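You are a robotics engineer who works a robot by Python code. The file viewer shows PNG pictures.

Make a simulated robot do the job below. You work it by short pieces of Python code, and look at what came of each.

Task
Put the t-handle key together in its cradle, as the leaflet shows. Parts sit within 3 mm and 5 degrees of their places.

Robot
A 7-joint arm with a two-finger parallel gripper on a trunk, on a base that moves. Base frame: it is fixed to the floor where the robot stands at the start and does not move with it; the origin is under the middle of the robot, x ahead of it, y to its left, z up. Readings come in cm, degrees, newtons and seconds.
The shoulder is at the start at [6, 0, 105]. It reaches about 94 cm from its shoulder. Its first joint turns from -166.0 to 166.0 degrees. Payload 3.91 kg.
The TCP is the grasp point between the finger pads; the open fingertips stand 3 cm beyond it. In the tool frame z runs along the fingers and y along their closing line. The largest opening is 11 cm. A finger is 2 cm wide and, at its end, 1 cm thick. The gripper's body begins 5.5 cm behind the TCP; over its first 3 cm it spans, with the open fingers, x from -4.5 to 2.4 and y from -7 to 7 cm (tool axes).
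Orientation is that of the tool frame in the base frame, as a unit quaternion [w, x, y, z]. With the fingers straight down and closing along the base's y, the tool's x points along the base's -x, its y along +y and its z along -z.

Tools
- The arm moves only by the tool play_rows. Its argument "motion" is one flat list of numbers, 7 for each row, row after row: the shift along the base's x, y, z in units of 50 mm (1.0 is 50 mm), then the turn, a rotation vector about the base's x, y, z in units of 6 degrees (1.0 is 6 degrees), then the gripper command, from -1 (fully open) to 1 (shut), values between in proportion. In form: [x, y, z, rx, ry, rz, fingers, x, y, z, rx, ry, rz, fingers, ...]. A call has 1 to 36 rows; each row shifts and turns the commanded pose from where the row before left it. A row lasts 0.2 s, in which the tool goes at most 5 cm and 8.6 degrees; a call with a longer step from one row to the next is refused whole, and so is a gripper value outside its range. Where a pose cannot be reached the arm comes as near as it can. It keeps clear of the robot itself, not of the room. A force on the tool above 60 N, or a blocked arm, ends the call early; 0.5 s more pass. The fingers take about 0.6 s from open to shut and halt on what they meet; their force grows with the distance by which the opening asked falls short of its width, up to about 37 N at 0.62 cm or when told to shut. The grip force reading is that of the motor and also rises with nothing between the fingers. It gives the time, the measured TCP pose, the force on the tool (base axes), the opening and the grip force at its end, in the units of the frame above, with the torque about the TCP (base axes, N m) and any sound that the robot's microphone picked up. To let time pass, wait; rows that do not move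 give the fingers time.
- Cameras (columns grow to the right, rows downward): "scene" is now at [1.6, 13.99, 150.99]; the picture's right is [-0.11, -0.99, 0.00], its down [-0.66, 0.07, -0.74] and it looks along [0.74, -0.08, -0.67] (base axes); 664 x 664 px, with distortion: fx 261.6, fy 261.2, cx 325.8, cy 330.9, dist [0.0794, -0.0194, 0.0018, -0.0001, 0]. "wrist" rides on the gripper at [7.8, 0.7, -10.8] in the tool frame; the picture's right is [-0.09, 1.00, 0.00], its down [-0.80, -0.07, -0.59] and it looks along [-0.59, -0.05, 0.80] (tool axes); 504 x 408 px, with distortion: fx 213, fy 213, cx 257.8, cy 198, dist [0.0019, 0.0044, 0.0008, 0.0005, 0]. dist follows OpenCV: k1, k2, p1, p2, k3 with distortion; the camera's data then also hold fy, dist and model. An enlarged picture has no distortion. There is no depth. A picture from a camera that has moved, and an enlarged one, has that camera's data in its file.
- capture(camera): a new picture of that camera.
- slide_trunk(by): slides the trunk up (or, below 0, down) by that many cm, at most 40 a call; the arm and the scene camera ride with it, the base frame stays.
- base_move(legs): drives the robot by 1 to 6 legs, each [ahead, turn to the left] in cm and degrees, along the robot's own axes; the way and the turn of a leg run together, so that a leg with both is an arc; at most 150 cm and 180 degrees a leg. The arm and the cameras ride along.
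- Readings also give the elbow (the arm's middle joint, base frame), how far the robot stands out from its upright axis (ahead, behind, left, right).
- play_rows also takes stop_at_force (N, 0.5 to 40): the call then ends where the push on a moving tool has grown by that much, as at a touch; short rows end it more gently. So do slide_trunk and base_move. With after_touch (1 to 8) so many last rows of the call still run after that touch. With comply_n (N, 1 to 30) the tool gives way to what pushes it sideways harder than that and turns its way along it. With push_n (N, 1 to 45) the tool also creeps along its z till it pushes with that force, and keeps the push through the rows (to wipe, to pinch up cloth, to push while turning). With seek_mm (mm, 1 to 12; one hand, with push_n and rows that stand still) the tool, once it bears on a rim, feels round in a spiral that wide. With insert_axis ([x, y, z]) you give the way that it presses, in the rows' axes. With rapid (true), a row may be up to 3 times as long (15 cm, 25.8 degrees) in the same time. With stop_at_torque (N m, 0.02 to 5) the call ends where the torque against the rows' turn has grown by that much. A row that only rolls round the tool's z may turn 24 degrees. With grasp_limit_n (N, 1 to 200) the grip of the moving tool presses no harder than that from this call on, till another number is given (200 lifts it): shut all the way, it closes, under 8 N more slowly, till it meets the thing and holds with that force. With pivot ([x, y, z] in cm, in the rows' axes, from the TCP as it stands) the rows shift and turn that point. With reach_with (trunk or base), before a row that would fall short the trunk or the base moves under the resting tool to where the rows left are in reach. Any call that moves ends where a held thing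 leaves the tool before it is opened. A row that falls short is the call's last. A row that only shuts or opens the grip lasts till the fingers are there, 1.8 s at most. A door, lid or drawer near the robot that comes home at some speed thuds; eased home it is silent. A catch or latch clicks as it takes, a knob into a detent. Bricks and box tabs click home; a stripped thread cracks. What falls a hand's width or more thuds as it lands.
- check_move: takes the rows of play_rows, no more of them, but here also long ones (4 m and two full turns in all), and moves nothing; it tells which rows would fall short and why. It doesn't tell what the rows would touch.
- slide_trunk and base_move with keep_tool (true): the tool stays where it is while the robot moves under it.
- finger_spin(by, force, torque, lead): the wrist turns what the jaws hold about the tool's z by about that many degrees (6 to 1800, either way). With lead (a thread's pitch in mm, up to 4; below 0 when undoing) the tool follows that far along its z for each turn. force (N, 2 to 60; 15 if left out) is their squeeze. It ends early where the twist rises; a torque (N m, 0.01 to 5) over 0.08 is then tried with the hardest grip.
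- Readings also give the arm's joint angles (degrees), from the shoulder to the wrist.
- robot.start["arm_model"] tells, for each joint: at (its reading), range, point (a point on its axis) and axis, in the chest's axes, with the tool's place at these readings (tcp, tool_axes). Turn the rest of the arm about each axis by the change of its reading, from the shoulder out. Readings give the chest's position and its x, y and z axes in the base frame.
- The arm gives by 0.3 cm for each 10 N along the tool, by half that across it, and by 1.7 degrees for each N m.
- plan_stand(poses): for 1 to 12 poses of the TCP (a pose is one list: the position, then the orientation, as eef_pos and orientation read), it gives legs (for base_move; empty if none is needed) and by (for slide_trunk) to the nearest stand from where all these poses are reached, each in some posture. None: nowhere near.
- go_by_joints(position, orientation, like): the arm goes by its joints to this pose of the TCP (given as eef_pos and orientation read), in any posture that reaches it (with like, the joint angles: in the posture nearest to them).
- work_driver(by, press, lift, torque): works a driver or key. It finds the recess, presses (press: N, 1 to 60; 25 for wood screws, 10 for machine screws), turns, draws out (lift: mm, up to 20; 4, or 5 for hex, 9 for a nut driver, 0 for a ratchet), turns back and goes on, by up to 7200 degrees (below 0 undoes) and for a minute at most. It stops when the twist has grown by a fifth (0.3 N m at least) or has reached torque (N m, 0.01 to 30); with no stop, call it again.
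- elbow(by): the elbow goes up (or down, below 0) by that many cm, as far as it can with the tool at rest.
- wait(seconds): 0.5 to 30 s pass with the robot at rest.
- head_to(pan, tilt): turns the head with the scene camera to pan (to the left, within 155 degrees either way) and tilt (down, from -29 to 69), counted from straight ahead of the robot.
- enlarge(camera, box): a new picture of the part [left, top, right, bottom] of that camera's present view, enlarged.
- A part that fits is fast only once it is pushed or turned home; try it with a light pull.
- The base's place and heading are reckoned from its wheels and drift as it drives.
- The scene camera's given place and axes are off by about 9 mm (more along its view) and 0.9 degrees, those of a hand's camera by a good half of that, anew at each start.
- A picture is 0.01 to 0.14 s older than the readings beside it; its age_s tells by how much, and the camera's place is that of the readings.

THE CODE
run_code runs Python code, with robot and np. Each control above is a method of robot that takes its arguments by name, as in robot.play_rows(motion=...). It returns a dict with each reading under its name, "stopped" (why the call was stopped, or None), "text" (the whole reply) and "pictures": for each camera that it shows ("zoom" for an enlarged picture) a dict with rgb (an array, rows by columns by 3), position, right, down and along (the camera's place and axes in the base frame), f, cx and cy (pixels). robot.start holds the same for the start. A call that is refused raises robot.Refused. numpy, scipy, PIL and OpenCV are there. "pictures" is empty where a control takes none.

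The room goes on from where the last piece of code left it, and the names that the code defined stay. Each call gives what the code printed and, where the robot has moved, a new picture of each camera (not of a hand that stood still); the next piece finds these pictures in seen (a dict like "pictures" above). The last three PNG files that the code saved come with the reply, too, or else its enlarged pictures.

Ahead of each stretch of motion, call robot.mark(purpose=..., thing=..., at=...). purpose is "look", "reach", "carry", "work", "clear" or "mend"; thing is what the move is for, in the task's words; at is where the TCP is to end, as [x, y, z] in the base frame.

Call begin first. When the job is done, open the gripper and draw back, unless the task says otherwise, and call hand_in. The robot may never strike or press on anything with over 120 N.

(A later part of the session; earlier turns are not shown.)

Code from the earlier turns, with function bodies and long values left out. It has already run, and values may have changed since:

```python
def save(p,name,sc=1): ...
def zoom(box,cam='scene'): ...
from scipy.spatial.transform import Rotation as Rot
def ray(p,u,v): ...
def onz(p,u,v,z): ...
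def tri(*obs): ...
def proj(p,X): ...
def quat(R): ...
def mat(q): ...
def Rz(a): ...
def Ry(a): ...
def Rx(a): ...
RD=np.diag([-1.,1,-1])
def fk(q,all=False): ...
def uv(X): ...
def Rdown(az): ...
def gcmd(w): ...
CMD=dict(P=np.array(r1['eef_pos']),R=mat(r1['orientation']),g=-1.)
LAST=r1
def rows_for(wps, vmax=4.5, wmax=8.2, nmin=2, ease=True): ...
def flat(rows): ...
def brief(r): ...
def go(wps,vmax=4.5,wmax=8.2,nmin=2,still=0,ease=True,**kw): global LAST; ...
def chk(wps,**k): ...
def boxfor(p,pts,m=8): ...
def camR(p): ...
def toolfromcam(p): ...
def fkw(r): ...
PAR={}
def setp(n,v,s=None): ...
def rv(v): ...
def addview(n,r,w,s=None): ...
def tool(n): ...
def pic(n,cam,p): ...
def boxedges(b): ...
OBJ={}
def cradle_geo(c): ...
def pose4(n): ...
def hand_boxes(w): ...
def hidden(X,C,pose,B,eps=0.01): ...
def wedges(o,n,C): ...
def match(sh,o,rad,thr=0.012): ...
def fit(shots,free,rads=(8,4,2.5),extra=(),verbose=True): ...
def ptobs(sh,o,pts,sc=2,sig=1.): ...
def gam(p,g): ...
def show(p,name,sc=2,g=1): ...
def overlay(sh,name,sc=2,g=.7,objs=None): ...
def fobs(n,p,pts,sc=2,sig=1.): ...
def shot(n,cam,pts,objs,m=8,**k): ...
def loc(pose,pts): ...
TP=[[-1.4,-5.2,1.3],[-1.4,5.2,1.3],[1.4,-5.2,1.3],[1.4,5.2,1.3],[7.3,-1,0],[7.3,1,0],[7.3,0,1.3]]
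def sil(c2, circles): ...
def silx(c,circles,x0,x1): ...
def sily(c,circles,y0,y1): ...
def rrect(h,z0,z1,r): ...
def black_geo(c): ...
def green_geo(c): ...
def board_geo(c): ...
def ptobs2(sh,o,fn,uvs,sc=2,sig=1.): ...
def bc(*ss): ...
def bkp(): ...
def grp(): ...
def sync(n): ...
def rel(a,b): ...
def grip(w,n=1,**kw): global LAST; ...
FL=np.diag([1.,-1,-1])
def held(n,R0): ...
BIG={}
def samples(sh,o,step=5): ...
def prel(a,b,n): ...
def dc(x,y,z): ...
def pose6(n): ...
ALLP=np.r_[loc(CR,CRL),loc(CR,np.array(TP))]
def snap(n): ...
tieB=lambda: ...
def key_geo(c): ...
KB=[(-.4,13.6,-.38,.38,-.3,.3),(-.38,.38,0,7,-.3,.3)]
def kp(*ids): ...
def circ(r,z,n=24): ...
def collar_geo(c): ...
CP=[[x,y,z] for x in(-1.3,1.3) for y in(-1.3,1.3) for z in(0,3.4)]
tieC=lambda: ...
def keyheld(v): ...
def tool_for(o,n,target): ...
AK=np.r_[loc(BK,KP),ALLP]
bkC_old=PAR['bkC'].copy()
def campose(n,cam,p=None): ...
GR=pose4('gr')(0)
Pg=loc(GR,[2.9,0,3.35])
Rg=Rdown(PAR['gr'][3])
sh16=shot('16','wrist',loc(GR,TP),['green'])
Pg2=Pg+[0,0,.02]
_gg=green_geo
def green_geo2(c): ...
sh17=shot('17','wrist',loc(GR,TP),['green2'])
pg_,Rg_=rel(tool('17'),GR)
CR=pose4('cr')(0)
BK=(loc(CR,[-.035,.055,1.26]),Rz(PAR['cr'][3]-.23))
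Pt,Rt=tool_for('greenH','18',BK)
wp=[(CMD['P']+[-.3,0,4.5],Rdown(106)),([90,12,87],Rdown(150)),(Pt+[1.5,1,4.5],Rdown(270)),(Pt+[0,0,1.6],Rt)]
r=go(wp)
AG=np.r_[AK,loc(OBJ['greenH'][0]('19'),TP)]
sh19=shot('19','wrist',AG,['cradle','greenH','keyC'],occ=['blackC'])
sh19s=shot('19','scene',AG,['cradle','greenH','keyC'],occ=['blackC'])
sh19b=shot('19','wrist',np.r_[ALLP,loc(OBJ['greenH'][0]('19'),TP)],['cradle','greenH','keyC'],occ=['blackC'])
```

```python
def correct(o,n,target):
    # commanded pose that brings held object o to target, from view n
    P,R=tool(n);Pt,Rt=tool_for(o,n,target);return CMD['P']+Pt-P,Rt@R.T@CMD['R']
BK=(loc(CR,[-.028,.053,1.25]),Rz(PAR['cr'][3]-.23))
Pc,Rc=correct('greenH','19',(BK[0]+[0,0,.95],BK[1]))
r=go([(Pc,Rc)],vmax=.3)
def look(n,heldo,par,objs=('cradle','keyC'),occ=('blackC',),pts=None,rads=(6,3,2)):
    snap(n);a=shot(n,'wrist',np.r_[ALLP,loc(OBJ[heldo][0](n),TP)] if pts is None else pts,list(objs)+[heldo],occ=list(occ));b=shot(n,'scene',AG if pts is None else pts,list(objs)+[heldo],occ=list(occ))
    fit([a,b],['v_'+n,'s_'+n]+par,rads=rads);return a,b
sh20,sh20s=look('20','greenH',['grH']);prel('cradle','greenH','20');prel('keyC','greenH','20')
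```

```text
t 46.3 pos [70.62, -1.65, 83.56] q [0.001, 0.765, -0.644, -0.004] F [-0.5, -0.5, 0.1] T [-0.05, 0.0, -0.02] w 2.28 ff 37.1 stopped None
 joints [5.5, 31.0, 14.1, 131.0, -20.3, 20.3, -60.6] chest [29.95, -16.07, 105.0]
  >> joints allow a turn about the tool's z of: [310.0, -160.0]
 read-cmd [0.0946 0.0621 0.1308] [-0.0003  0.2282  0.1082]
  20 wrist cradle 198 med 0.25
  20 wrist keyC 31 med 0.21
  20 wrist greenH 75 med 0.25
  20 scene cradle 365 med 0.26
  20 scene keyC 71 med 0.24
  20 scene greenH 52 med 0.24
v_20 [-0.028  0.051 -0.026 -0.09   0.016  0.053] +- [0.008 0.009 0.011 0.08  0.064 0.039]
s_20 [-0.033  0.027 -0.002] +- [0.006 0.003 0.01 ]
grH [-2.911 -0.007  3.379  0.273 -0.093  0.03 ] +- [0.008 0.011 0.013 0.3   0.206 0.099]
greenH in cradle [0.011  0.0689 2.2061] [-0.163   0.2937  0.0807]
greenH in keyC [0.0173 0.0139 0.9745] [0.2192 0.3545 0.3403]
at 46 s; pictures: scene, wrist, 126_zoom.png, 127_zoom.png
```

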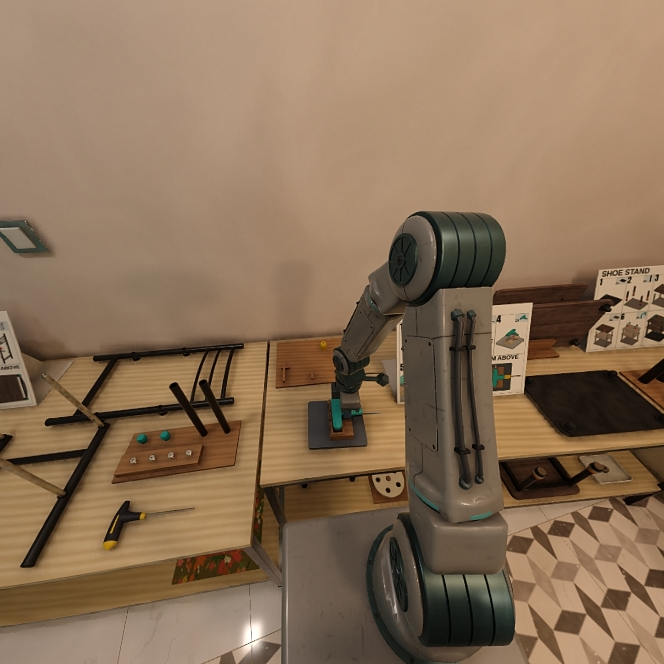

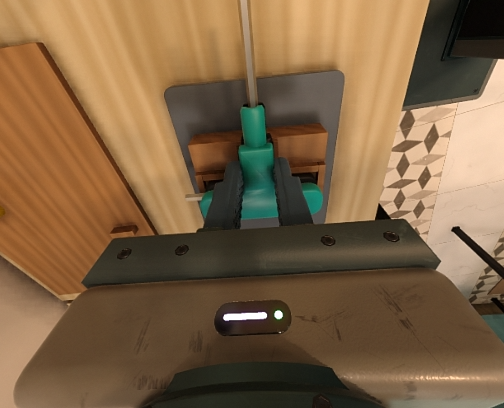

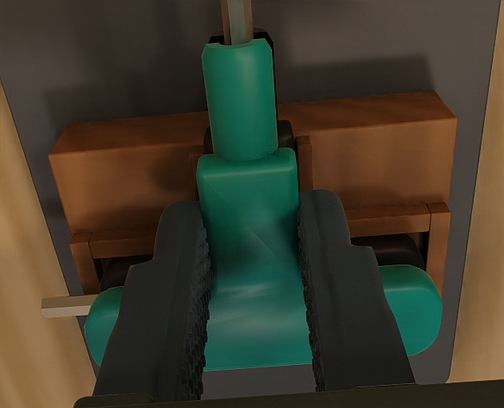

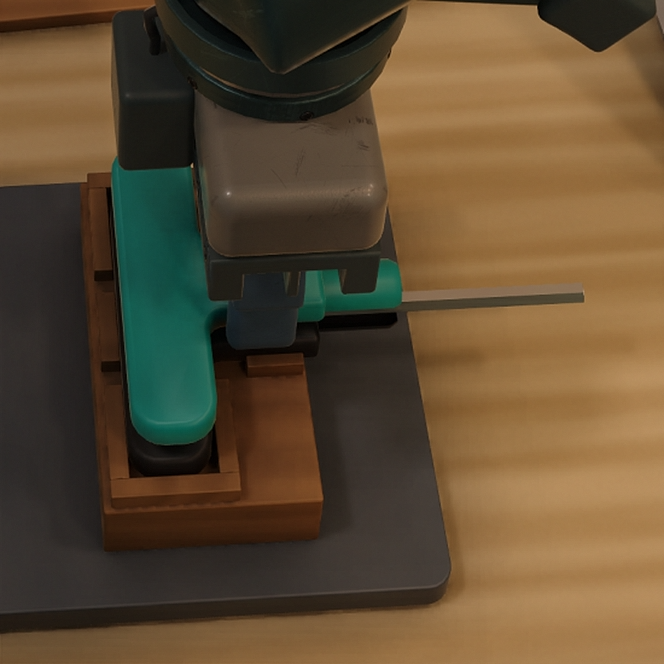

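```python
P0=CMD['P'].copy();Rc=CR[1]@rv([.05,-.2,-.2])@CR[1].T@CMD['R']
r=go([(P0+dc(-.025,-.02,-.25),Rc),(P0+dc(-.025,-.02,-1.2),Rc)],vmax=.2,stop_at_force=7,still=2)
sh21,sh21s=look('21','greenH',['grH']);prel('cradle','greenH','21');prel('keyC','greenH','21')
show(sh21['p'],'a.png',2,.55);show(sh21s['p'],'b.png',2,.55)
```

```text
t 48.5 pos [70.51, -1.6, 82.61] q [0.001, 0.763, -0.646, -0.002] F [-1.5, -0.6, 0.2] T [0.05, 0.02, -0.01] w 2.28 ff 36.8 stopped stopped in row 9: the force on the tool changed by as much as was asked; the commanded pose now lies on the row's line, as far along as the tool got
 joints [4.1, 32.2, 12.7, 131.1, -21.1, 18.6, -59.3] chest [29.95, -16.06, 104.99]
  >> joints allow a turn about the tool's z of: [320.0, -160.0]
  >> heard: snap
  >> stopped in row 9: the force on the tool changed by as much as was asked; the commanded pose now lies on the row's line, as far along as the tool got
 read-cmd [0.0086 0.0909 0.3808] [ 0.0401  0.1372 -0.0151]
  21 wrist cradle 198 med 0.22
  21 wrist keyC 35 med 0.79
  21 wrist greenH 61 med 0.14
  21 scene cradle 349 med 0.27
  21 scene keyC 73 med 1.05
  21 scene greenH 49 med 0.35
v_21 [-0.009 -0.021  0.007 -0.011 -0.121 -0.016] +- [0.009 0.008 0.01  0.081 0.076 0.047]
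s_21 [-0.046  0.014 -0.007] +- [0.006 0.003 0.01 ]
grH [-2.906 -0.017  3.37   0.326 -0.13   0.109] +- [0.008 0.009 0.012 0.269 0.203 0.094]
greenH in cradle [0.0108 0.0676 1.3128] [ 0.2543  0.2068 -0.4508]
greenH in keyC [0.0162 0.0186 0.0812] [ 0.6364  0.2703 -0.1917]
at 48 s; pictures: scene, wrist, a.png, b.png
```

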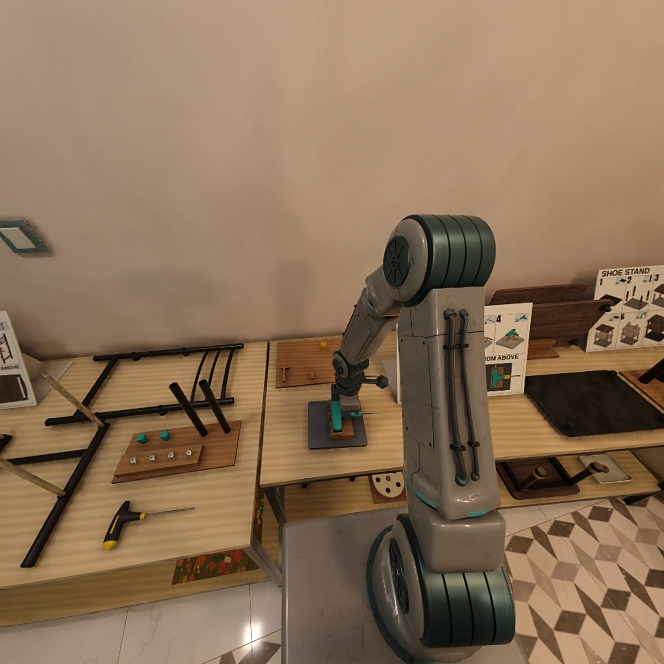

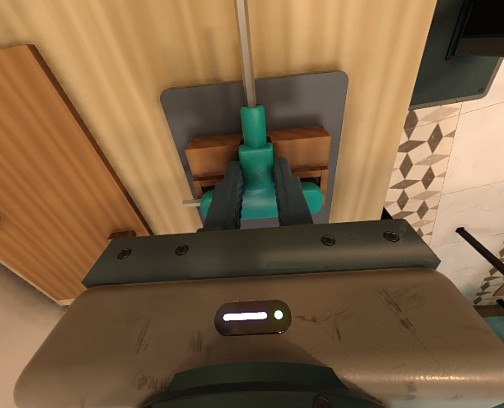

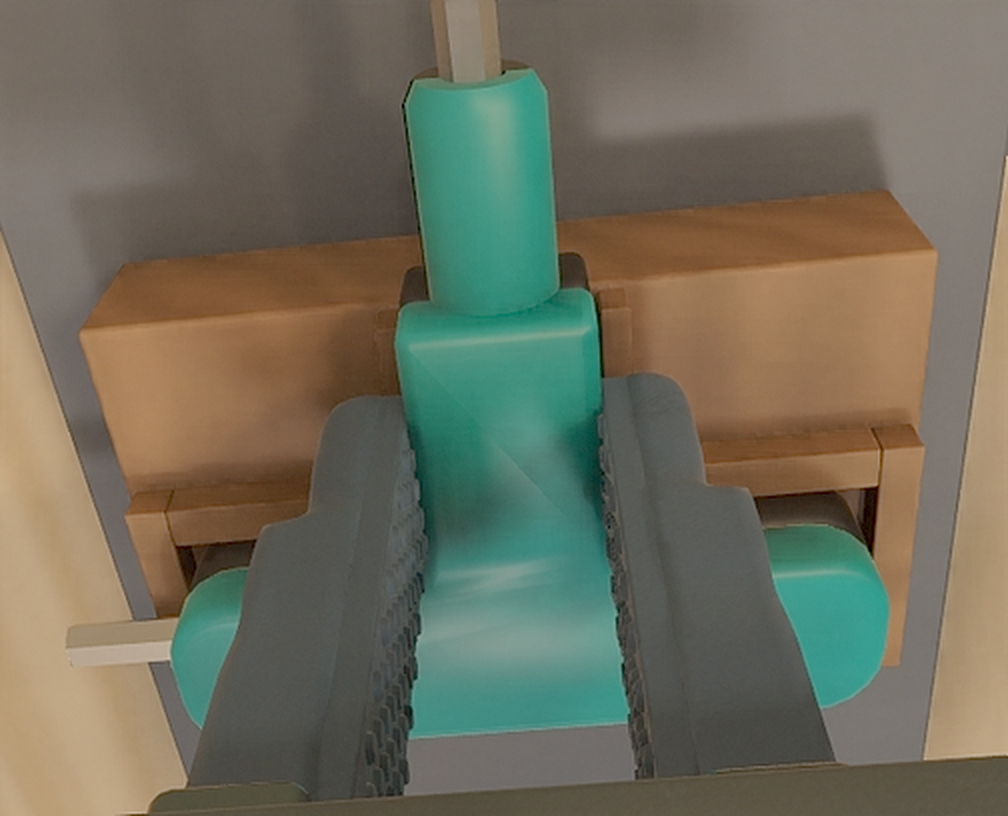

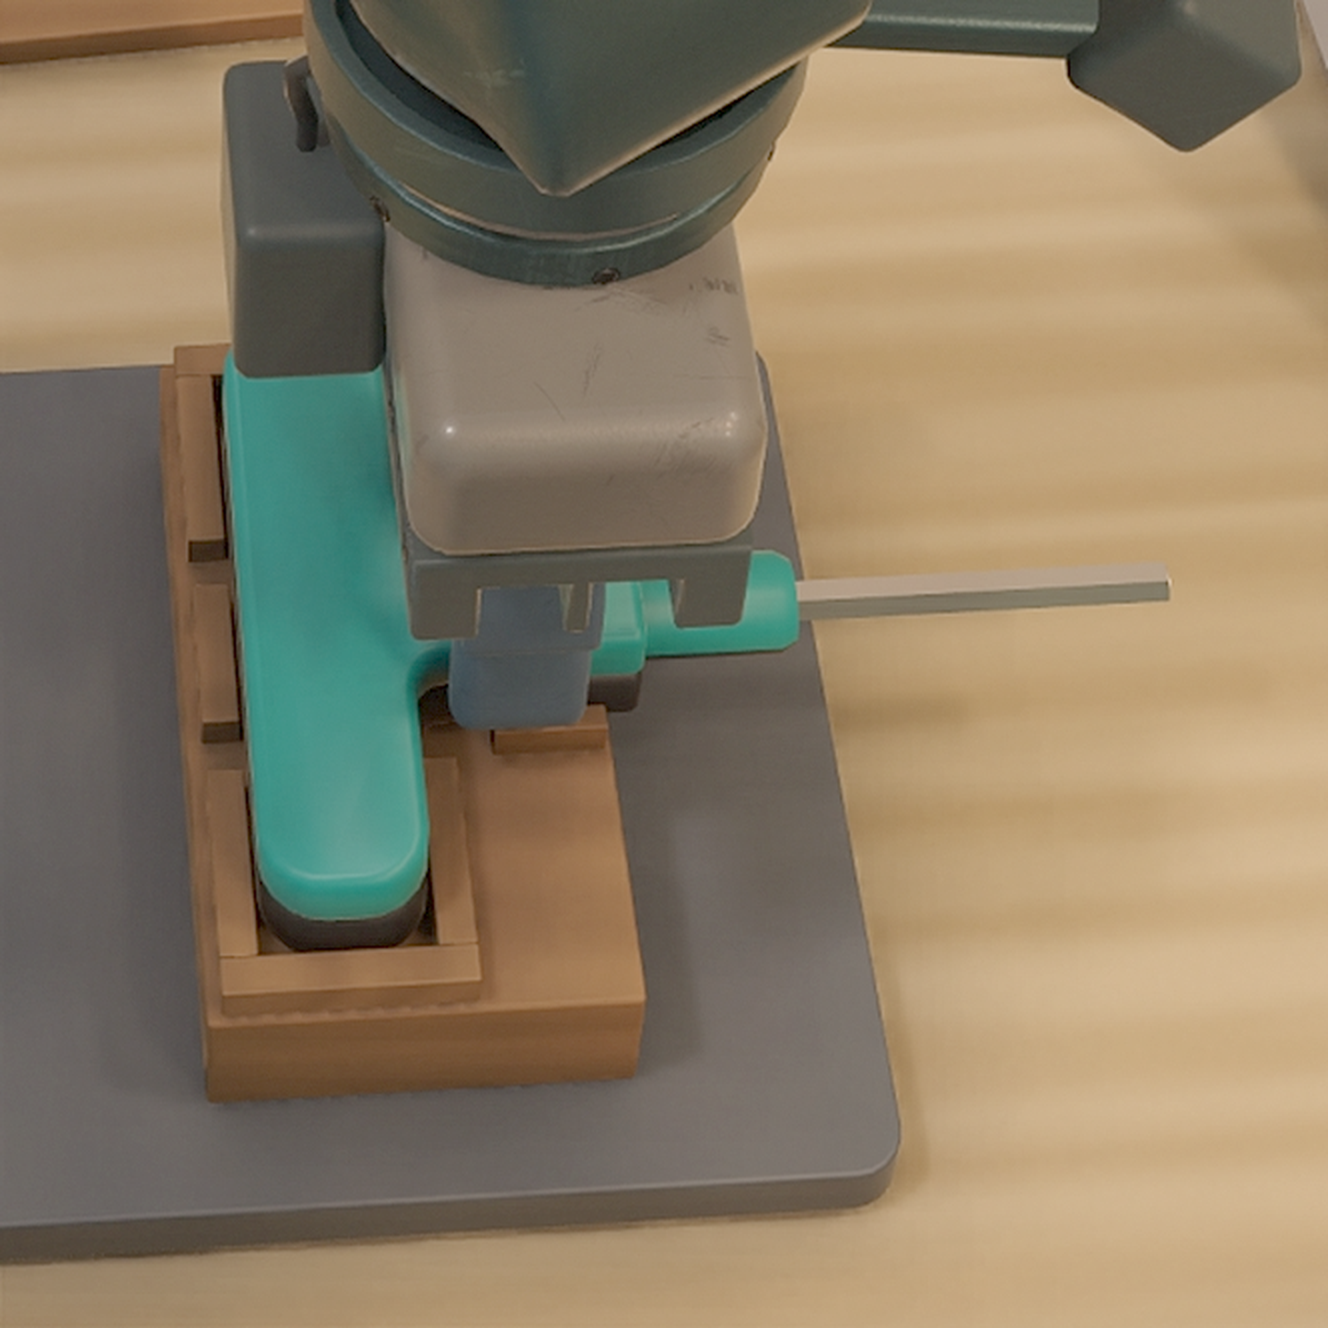

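```python
sync('21');P21=CMD['P'].copy()
robot.mark(purpose='work',thing='green handle half',at=[float(x) for x in P21])
r=go([(P21+[0,0,.28],CMD['R'])],vmax=.15,still=3)
snap('22');setp('kyL',PAR['kyC']+[0,0,.2,0,0,0],[.3,.3,.5,3,3,3]);OBJ['keyL']=(pose6('kyL'),key_geo);BIG['keyL']=KB
sh22=shot('22','wrist',AG,['cradle','greenH','keyL'],occ=['blackC']);sh22s=shot('22','scene',AG,['cradle','greenH','keyL'],occ=['blackC'])
fit([sh22,sh22s],['v_22','s_22','grH','kyL'],rads=(6,4,2));prel('cradle','greenH','22');prel('keyL','greenH','22')
overlay(sh22,'a.png',2,.55);show(sh22s['p'],'b.png',2,.55)
```

```text
true-cmd [-0.0252 -0.0297 -0.0135] [ 0.0042 -0.1651  0.0426]
t 49.5 pos [70.42, -1.59, 82.72] q [0.001, 0.764, -0.646, -0.002] F [0.1, -0.3, -1.8] T [-0.02, 0.01, -0.03] w 2.28 ff 37.3 stopped None
 joints [4.3, 31.9, 12.9, 131.1, -20.9, 19.0, -59.4] chest [29.95, -16.04, 105.0]
  >> mean force: [0.07, -0.51, -1.58]
  >> joints allow a turn about the tool's z of: [310.0, -160.0]
 read-cmd [-0.0648  0.0397 -0.1565] [-0.0042  0.1649  0.0314]
  22 wrist cradle 139 med 0.25
  22 wrist greenH 45 med 0.30
  22 wrist keyL 84 med 0.11
  22 scene cradle 341 med 0.24
  22 scene greenH 49 med 0.55
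  22 scene keyL 73 med 0.24
v_22 [ 0.036 -0.003  0.028 -0.045 -0.023  0.029] +- [0.012 0.012 0.02  0.092 0.089 0.069]
s_22 [-0.036  0.024 -0.003] +- [0.006 0.003 0.01 ]
grH [-2.919  0.025  3.394  0.037 -0.086 -0.32 ] +- [0.012 0.017 0.022 0.333 0.275 0.15 ]
kyL [ 0.041  0.068  1.447 -0.372 -0.02  -0.126] +- [0.032 0.027 0.06  0.617 0.363 0.164]
greenH in cradle [-0.0351  0.0228  1.4765] [-0.1608  0.1281  0.0228]
greenH in keyL [-0.0762 -0.0453  0.0296] [0.2111 0.1477 0.1492]
at 50 s; pictures: scene, wrist, a.png, b.png
```

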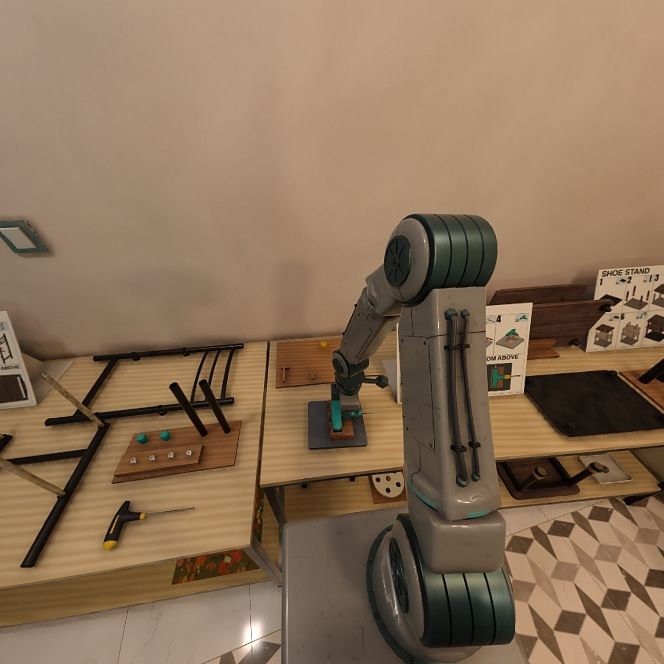

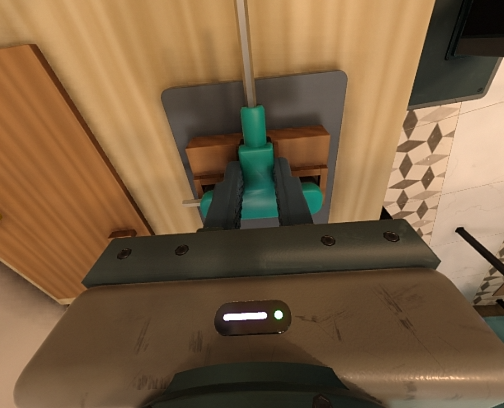

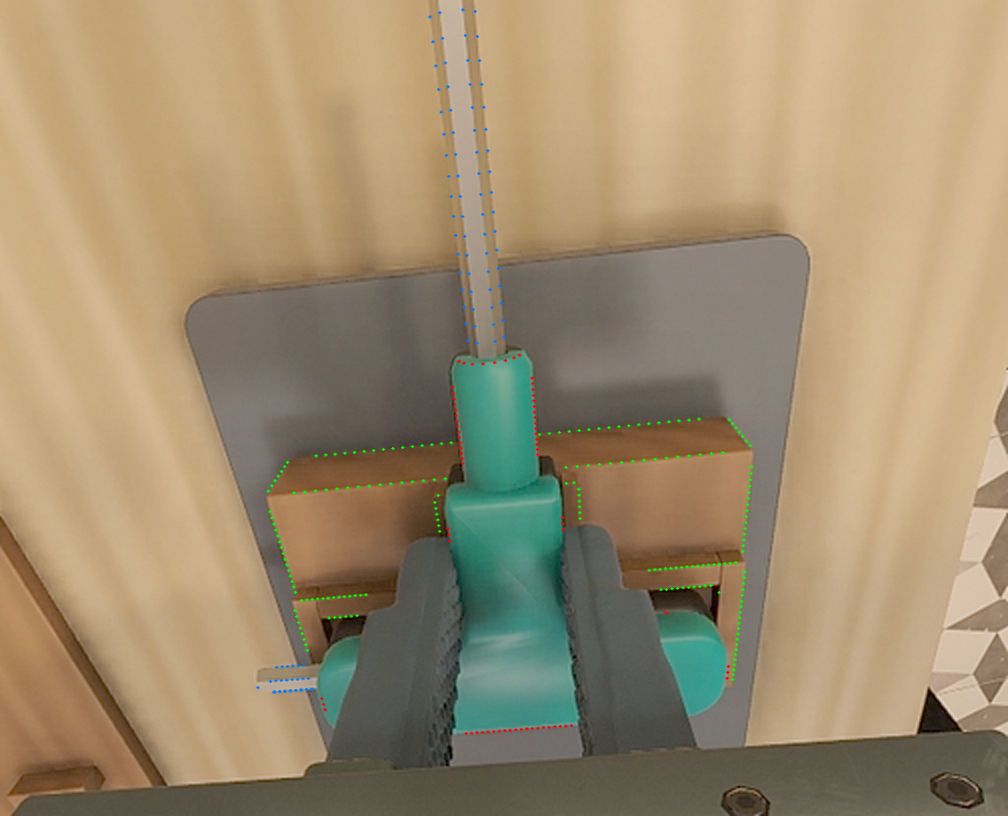

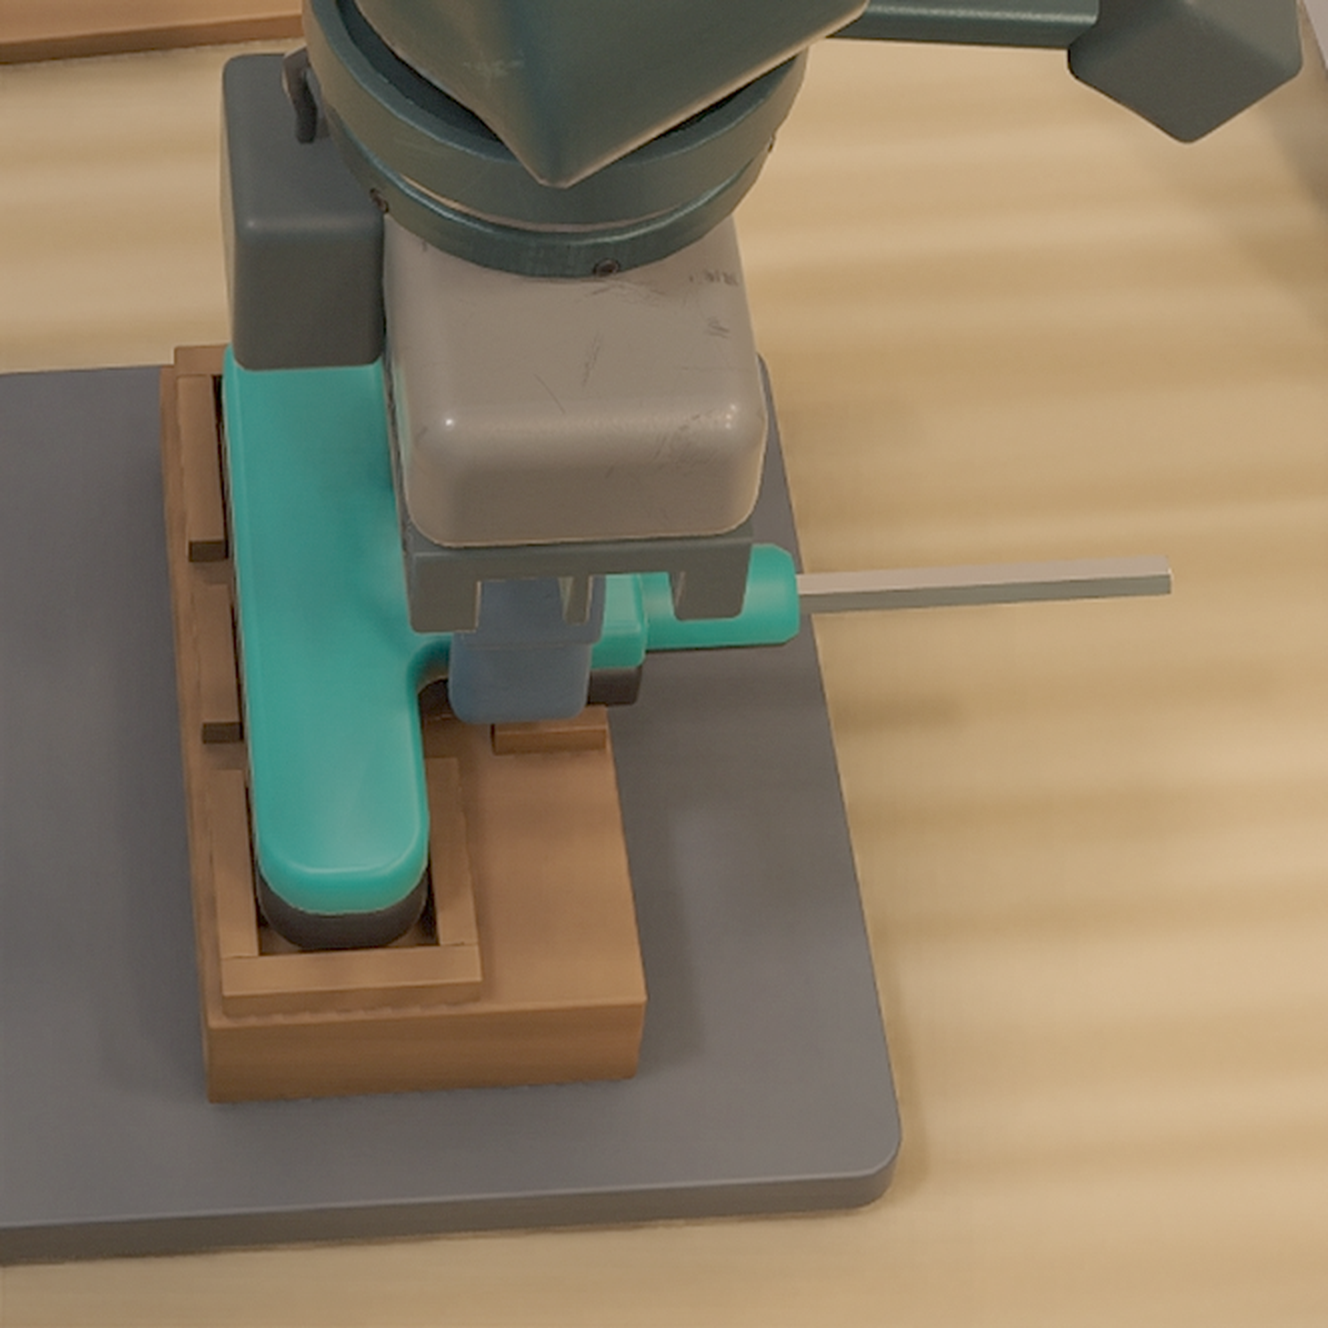

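```python
r=go([(P21+[0,0,-.45],CMD['R'])],vmax=.2,stop_at_force=12,still=1)
robot.mark(purpose='clear',thing='green handle half',at=[70.5,-1.6,86])
r=grip(3.8)
snap('23');setp('grC',[0,.05,1.26,0,0,-.3],[.3,.3,.3,1,1,2]);OBJ['greenC']=(pose6('grC'),green_geo2)
setp('kyC',[0,.05,1.24,0,0,-.25],[.3,.3,.3,1,1,2])
sh23=shot('23','wrist',AG,['cradle','greenC','keyC'],occ=['blackC']);sh23s=shot('23','scene',AG,['cradle','greenC','keyC'],occ=['blackC'])
sh23b=shot('23','wrist',ALLP,['cradle','greenC','keyC'],occ=['blackC']);sh23c=shot('23','wrist',loc(BK,[[5,0,0],[13.5,0,0]]),['greenC','keyC'],occ=['blackC'])
fit([sh23,sh23s,sh23b,sh23c],['v_23','s_23','grC','kyC'],rads=(6,4,2));prel('keyC','greenC','23')
overlay(sh23b,'a.png',2,.55);overlay(sh23s,'b.png',1.5,.55);sync('23')
```

```text
t 51.4 pos [70.54, -1.73, 82.51] q [0.001, 0.764, -0.646, -0.002] F [0.7, -0.5, 0.8] T [0.02, 0.0, 0.01] w 2.28 ff 36.9 stopped stopped in row 6: the force on the tool changed by as much as was asked; the commanded pose now lies on the row's line, as far along as the tool got
 joints [4.1, 32.2, 12.7, 131.1, -21.1, 18.6, -59.3] chest [29.95, -16.05, 104.99]
  >> joints allow a turn about the tool's z of: [320.0, -160.0]
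  >> stopped in row 6: the force on the tool changed by as much as was asked; the commanded pose now lies on the row's line, as far along as the tool got
 read-cmd [ 0.0552 -0.1003  0.3635] [-0.0042  0.1649  0.0314]
t 52.0 pos [70.53, -1.72, 82.5] q [0.001, 0.764, -0.646, -0.002] F [0.5, -0.2, -0.8] T [-0.01, 0.0, 0.0] w 3.78 ff 0.0 stopped None
 joints [4.1, 32.2, 12.7, 131.1, -21.1, 18.6, -59.2] chest [29.95, -16.05, 105.0]
  >> mean force: [-0.17, 0.13, -0.09]
  >> joints allow a turn about the tool's z of: [320.0, -160.0]
 read-cmd [-0.01  0.01 -0.01] [0. 0. 0.]
  23 wrist cradle 137 med 0.25
  23 wrist greenC 56 med 0.24
  23 wrist keyC 78 med 0.23
  23 scene cradle 344 med 0.27
  23 scene greenC 49 med 0.41
  23 scene keyC 74 med 0.20
  23 wrist cradle 199 med 0.20
  23 wrist greenC 97 med 0.19
  23 wrist keyC 30 med 0.23
  23 wrist greenC 22 med 0.07
  23 wrist keyC 67 med 0.22
v_23 [ 0.005  0.046 -0.    -0.018 -0.068  0.043] +- [0.008 0.008 0.009 0.078 0.072 0.044]
s_23 [-0.039  0.022 -0.003] +- [0.006 0.003 0.01 ]
grC [-0.018  0.073  1.305  0.184  0.38  -0.282] +- [0.007 0.011 0.012 0.304 0.242 0.105]
kyC [ 0.039  0.07   1.25  -0.27   0.016 -0.006] +- [0.033 0.015 0.048 0.422 0.285 0.094]
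greenC in keyC [-0.0562  0.0032  0.0545] [ 0.4546  0.3652 -0.2759]
true-cmd [-0.0537  0.1438  0.0683] [ 0.0153 -0.093   0.0021]
at 52 s; pictures: scene, wrist, a.png, b.png
```

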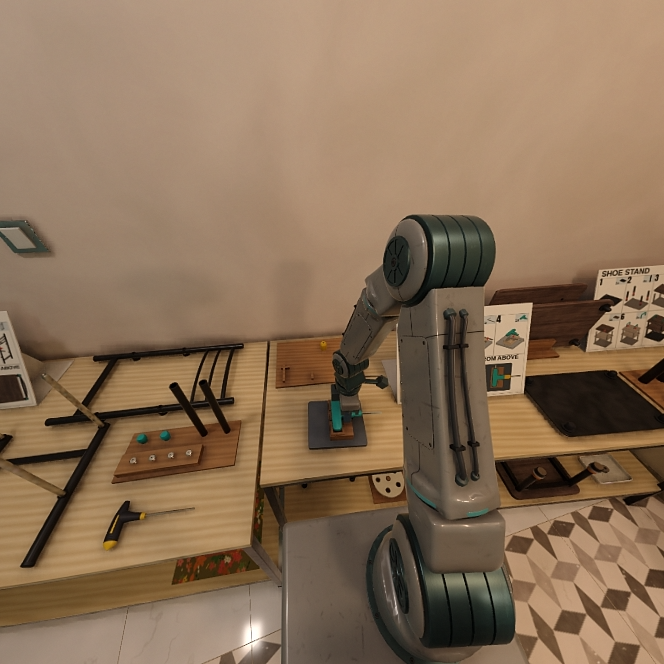

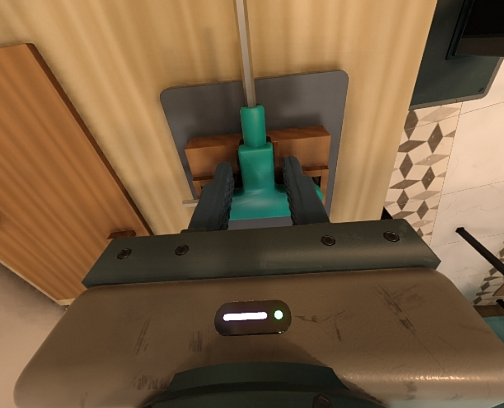

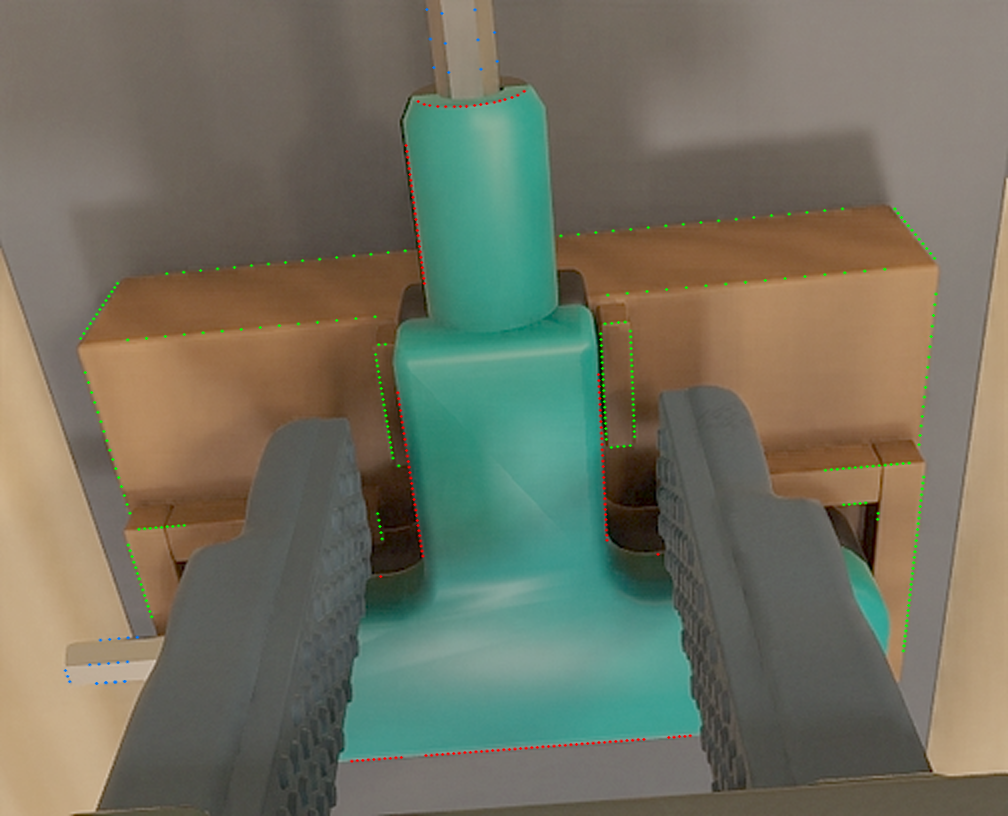

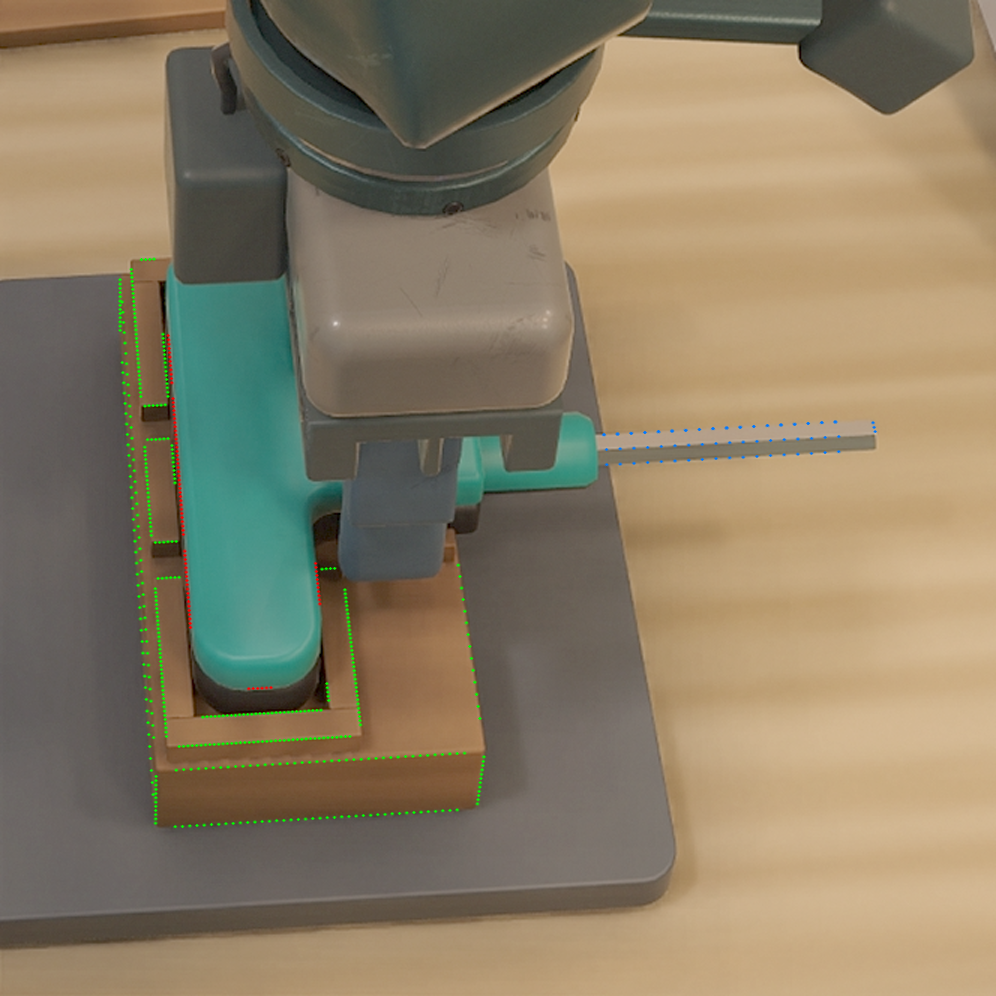

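```python
CO=pose4('co')(0)
def Rlean(phi,th):  # tool z leans by th toward azimuth phi; tool x toward phi and up
    d=Rz(phi)[:,0];t=np.radians(th);z=np.sin(t)*d-np.cos(t)*np.array([0,0,1]);x=np.cos(t)*d+np.sin(t)*np.array([0,0,1]);return np.c_[x,np.cross(z,x),z]
def simik(wps):
    rows,_=rows_for(wps);q=np.array(LAST['joint angles']);C=np.array(LAST['chest axes']).T;c=np.array(LAST['chest position']);P,R=CMD['P'].copy(),CMD['R'].copy();out=[]
    for row in rows:
        P=P+np.array(row[:3])*5;R=rv(np.array(row[3:6])*6)@R
        def err(q):
            p,Q=fk(q);return np.r_[P-C@p-c,Rot.from_matrix(R@(C@Q).T).as_rotvec()*30]
        for it in range(6):
            e=err(q);J=np.array([(e-err(q+np.eye(7)[i]*.01))/.01 for i in range(7)]).T;q=q+J.T@np.linalg.solve(J@J.T+1e-4*np.eye(6),e)
        out.append(q.copy())
    return np.array(out)
TH=50;azc=PAR['cr'][3]-.15+360
Rin=Rlean(azc,TH-90);Gc=CO[0]+[0,0,1.65]
for phi in(310,325,340):
    Rp=Rlean(phi,TH);Pp=Gc-2*Rp[:,2];Pin=loc(CR,[14.3+1.65,.05,1.25])-2*Rin[:,2]
    w1=[(CMD['P']+[0,0,3],CMD['R'],3.8),([82,6,88],Rlean((phi+280)/2,25),4.5),(Pp-5*Rp[:,2],Rp,5),(Pp,Rp,5)]
    w2=[(Pp+[0,0,4],Rp),([80,-2,88],Rlean((phi+280)/2-5,0)),(Pin+[0,0,4],Rlean(azc,TH-85)),(Pin,Rin),(Pin+dc(-9.3,0,0),Rin)]
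    Q=simik(w1+w2);print(phi,len(Q),'max step',abs(np.diff(Q,axis=0)).max(0).round(0));print(Q[::5].round(0));print(Q[-1].round(0))
    chk(w1+w2,vmax=7,wmax=12)
```

```text
310 27 max step [14.  9.  7. 10.  7.  7. 11.]
[[   6.   30.   14.  131.  -20.   21.  -60.]
 [ -20.   43.    3.   98.  -41.   51.  -53.]
 [ -24.   72.   -6.   62.  -55.   57.  -58.]
 [  -6.   43.    9.   97.  -36.   44.  -64.]
 [  48.   35.   37.  125.   -3.   31. -105.]
 [  60.   55.   43.  127.    5.   25. -118.]]
[  59.   55.   44.  128.    6.   23. -117.]
19 rows every row is in reach
325 28 max step [13.  9.  6.  8.  8.  6. 10.]
[[   6.   30.   14.  131.  -20.   21.  -60.]
 [ -18.   39.    4.  105.  -42.   45.  -56.]
 [ -26.   67.   -9.   76.  -68.   42.  -53.]
 [  -8.   44.    8.   96.  -43.   41.  -69.]
 [  38.   33.   33.  122.   -8.   32. -100.]
 [  64.   55.   42.  125.    4.   29. -120.]]
[  59.   55.   44.  128.    6.   23. -117.]
20 rows every row is in reach
340 30 max step [12.  9.  6.  6. 11.  6. 12.]
[[   6.   30.   14.  131.  -20.   21.  -60.]
 [ -15.   36.    5.  110.  -43.   40.  -59.]
 [ -31.   57.  -15.   94.  -85.   29.  -42.]
 [ -14.   48.    2.   93.  -57.   33.  -71.]
 [  19.   34.   25.  115.  -21.   36.  -91.]
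 [  66.   45.   42.  124.    4.   36. -120.]]
[  58.   55.   43.  128.    7.   23. -118.]
21 rows every row is in reach
at 52 s; pictures: scene, wrist
```

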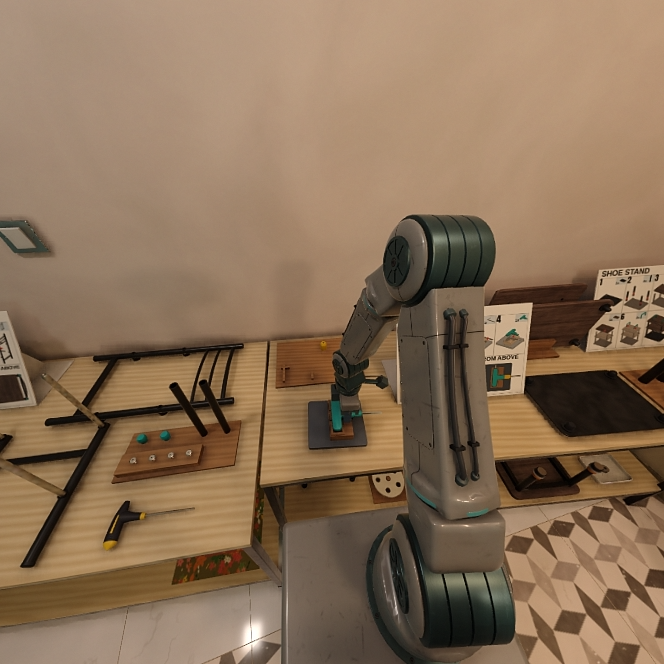

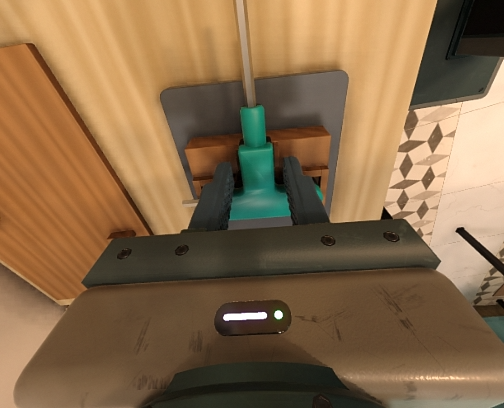

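```python
phi=315;Rp=Rlean(phi,TH);Pp=Gc-2*Rp[:,2]
robot.mark(purpose='reach',thing='yellow collar',at=[float(x) for x in Pp])
w1=[(CMD['P']+[0,0,3],CMD['R'],3.8),([82,6,88],Rlean(297,25),4.2),(Pp-4*Rp[:,2],Rp,4.5)]
r=go(w1,vmax=4)
snap('24');sh24=shot('24','wrist',loc(CO,CP),['collar'],m=20)
fit([sh24],['v_24'],rads=(14,8,4,2));overlay(sh24,'a.png');print(tool('24')[0]-CMD['P'],np.degrees(Rot.from_matrix(tool('24')[1]@CMD['R'].T).as_rotvec()))
```

```text
t 54.9 pos [97.63, 12.11, 80.16] q [0.164, 0.837, -0.347, 0.389] F [0.5, 0.2, -0.1] T [-0.02, 0.02, 0.0] w 4.36 ff 0.1 stopped None
 joints [-26.6, 67.5, -5.9, 68.9, -58.5, 54.7, -56.5] chest [29.95, -16.05, 105.0]
  >> joints allow a turn about the tool's z of: [290.0, -120.0]
 read-cmd [ 0.1764 -0.0331 -0.1267] [-0.1587  0.2119 -0.1576]
  24 wrist collar 175 med 0.17
v_24 [ 0.036  0.065 -0.019 -0.007  0.045  0.015] +- [0.011 0.011 0.024 0.08  0.081 0.099]
[ 0.1976  0.0614 -0.0711] [-0.0831  0.2794 -0.1581]
at 55 s; pictures: scene, wrist, a.png
```

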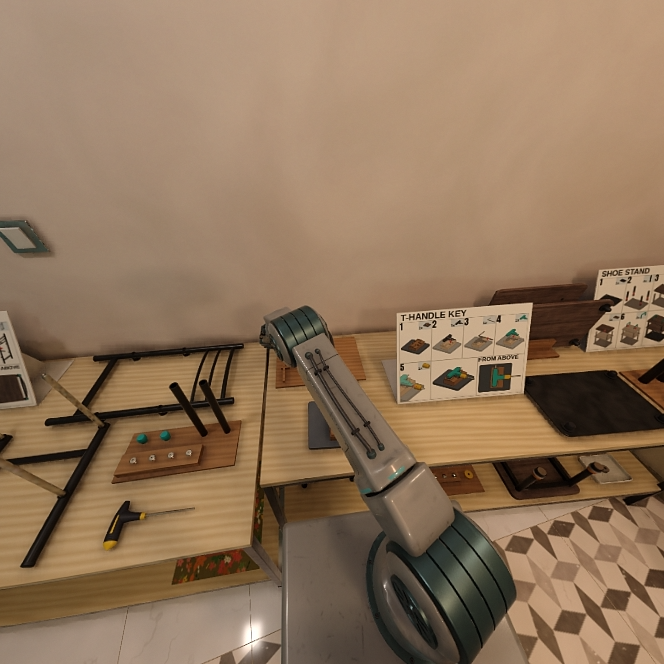

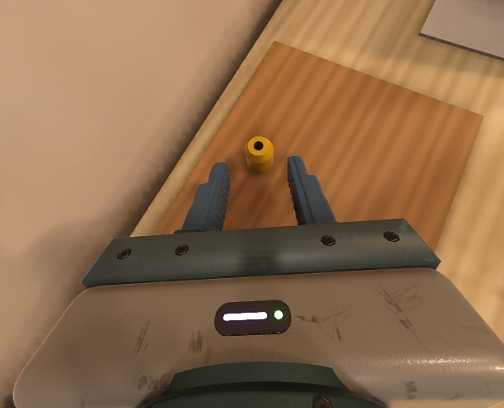

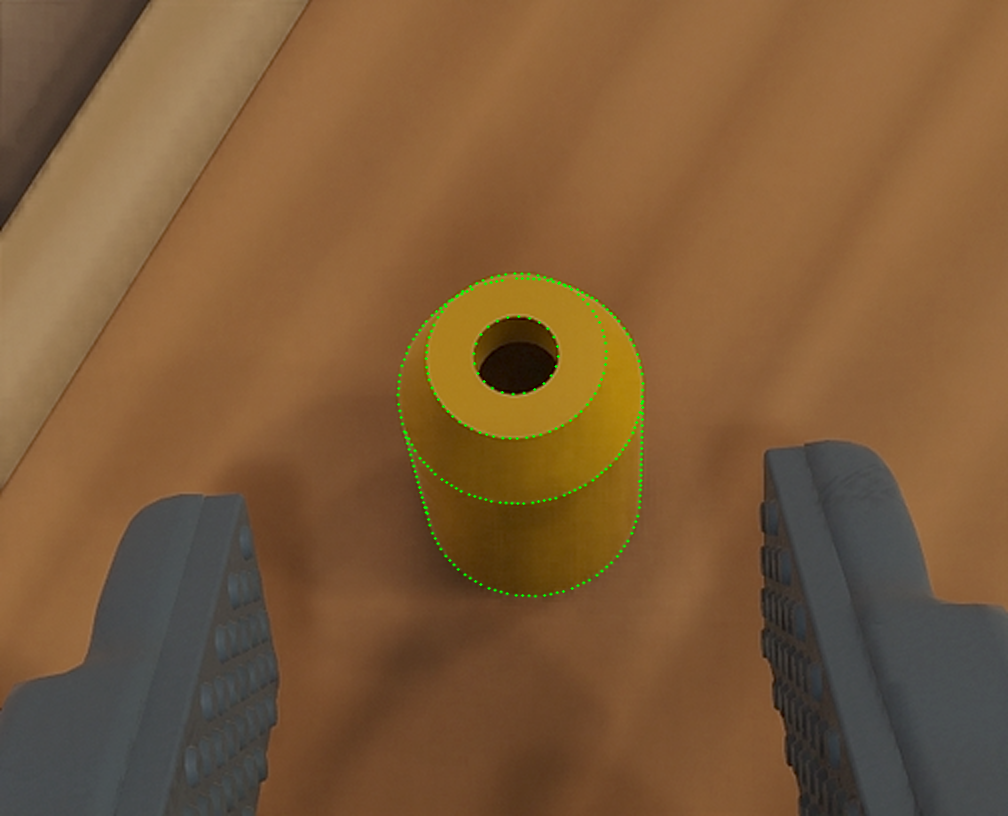

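```python
sh24b=dict(v='24',cam='wrist',p=zoom([170,25,495,225],'wrist'),objs=['board','collar'])
fit([sh24,sh24b],['v_24'],rads=(4,2))
e=tool('24')[0]-CMD['P'];print(e);CMD['P']=CMD['P']+.7*e
Pp=CO[0]+[0,0,1.74]-2.05*Rp[:,2]
r=go([(Pp,Rp,3.8)],vmax=1.2,stop_at_force=4)
snap('25');sh25=shot('25','wrist',loc(CO,CP),['collar'],m=15);sh25b=dict(v='25',cam='wrist',p=zoom([160,15,504,225],'wrist'),objs=['board','collar'])
fit([sh25,sh25b],['v_25'],rads=(12,6,3,2));overlay(sh25,'a.png');pc_,Rc_=rel(tool('25'),CO);print(pc_,pc_+1.7*Rc_[:,2],Rc_[:,2])
```

```text
24 wrist collar 175 med 0.16
  24 wrist board 79 med 0.23
  24 wrist collar 88 med 0.38
v_24 [ 0.028  0.097  0.029 -0.147  0.119 -0.127] +- [0.009 0.006 0.019 0.05  0.062 0.066]
[ 0.1893  0.0933 -0.0229]
t 56.9 pos [99.62, 10.16, 77.75] q [0.164, 0.838, -0.347, 0.389] F [0.3, 0.0, -0.5] T [0.02, 0.0, -0.05] w 3.78 ff 0.1 stopped None
 joints [-24.3, 70.8, -6.7, 66.3, -59.2, 52.3, -56.9] chest [29.96, -16.04, 105.0]
  >> joints allow a turn about the tool's z of: [290.0, -120.0]
 read-cmd [ 0.0268  0.1565 -0.0877] [-0.14    0.2564 -0.1178]
  25 wrist collar 201 med 0.24
  25 wrist board 69 med 0.26
  25 wrist collar 88 med 0.26
v_25 [-0.017 -0.031  0.007 -0.128  0.088 -0.05 ] +- [0.004 0.004 0.014 0.045 0.06  0.078]
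[-1.2827 -0.0262  3.1833] [ 0.0186 -0.0154  2.0894] [ 0.7655  0.0063 -0.6435]
at 57 s; pictures: scene, wrist, a.png
```

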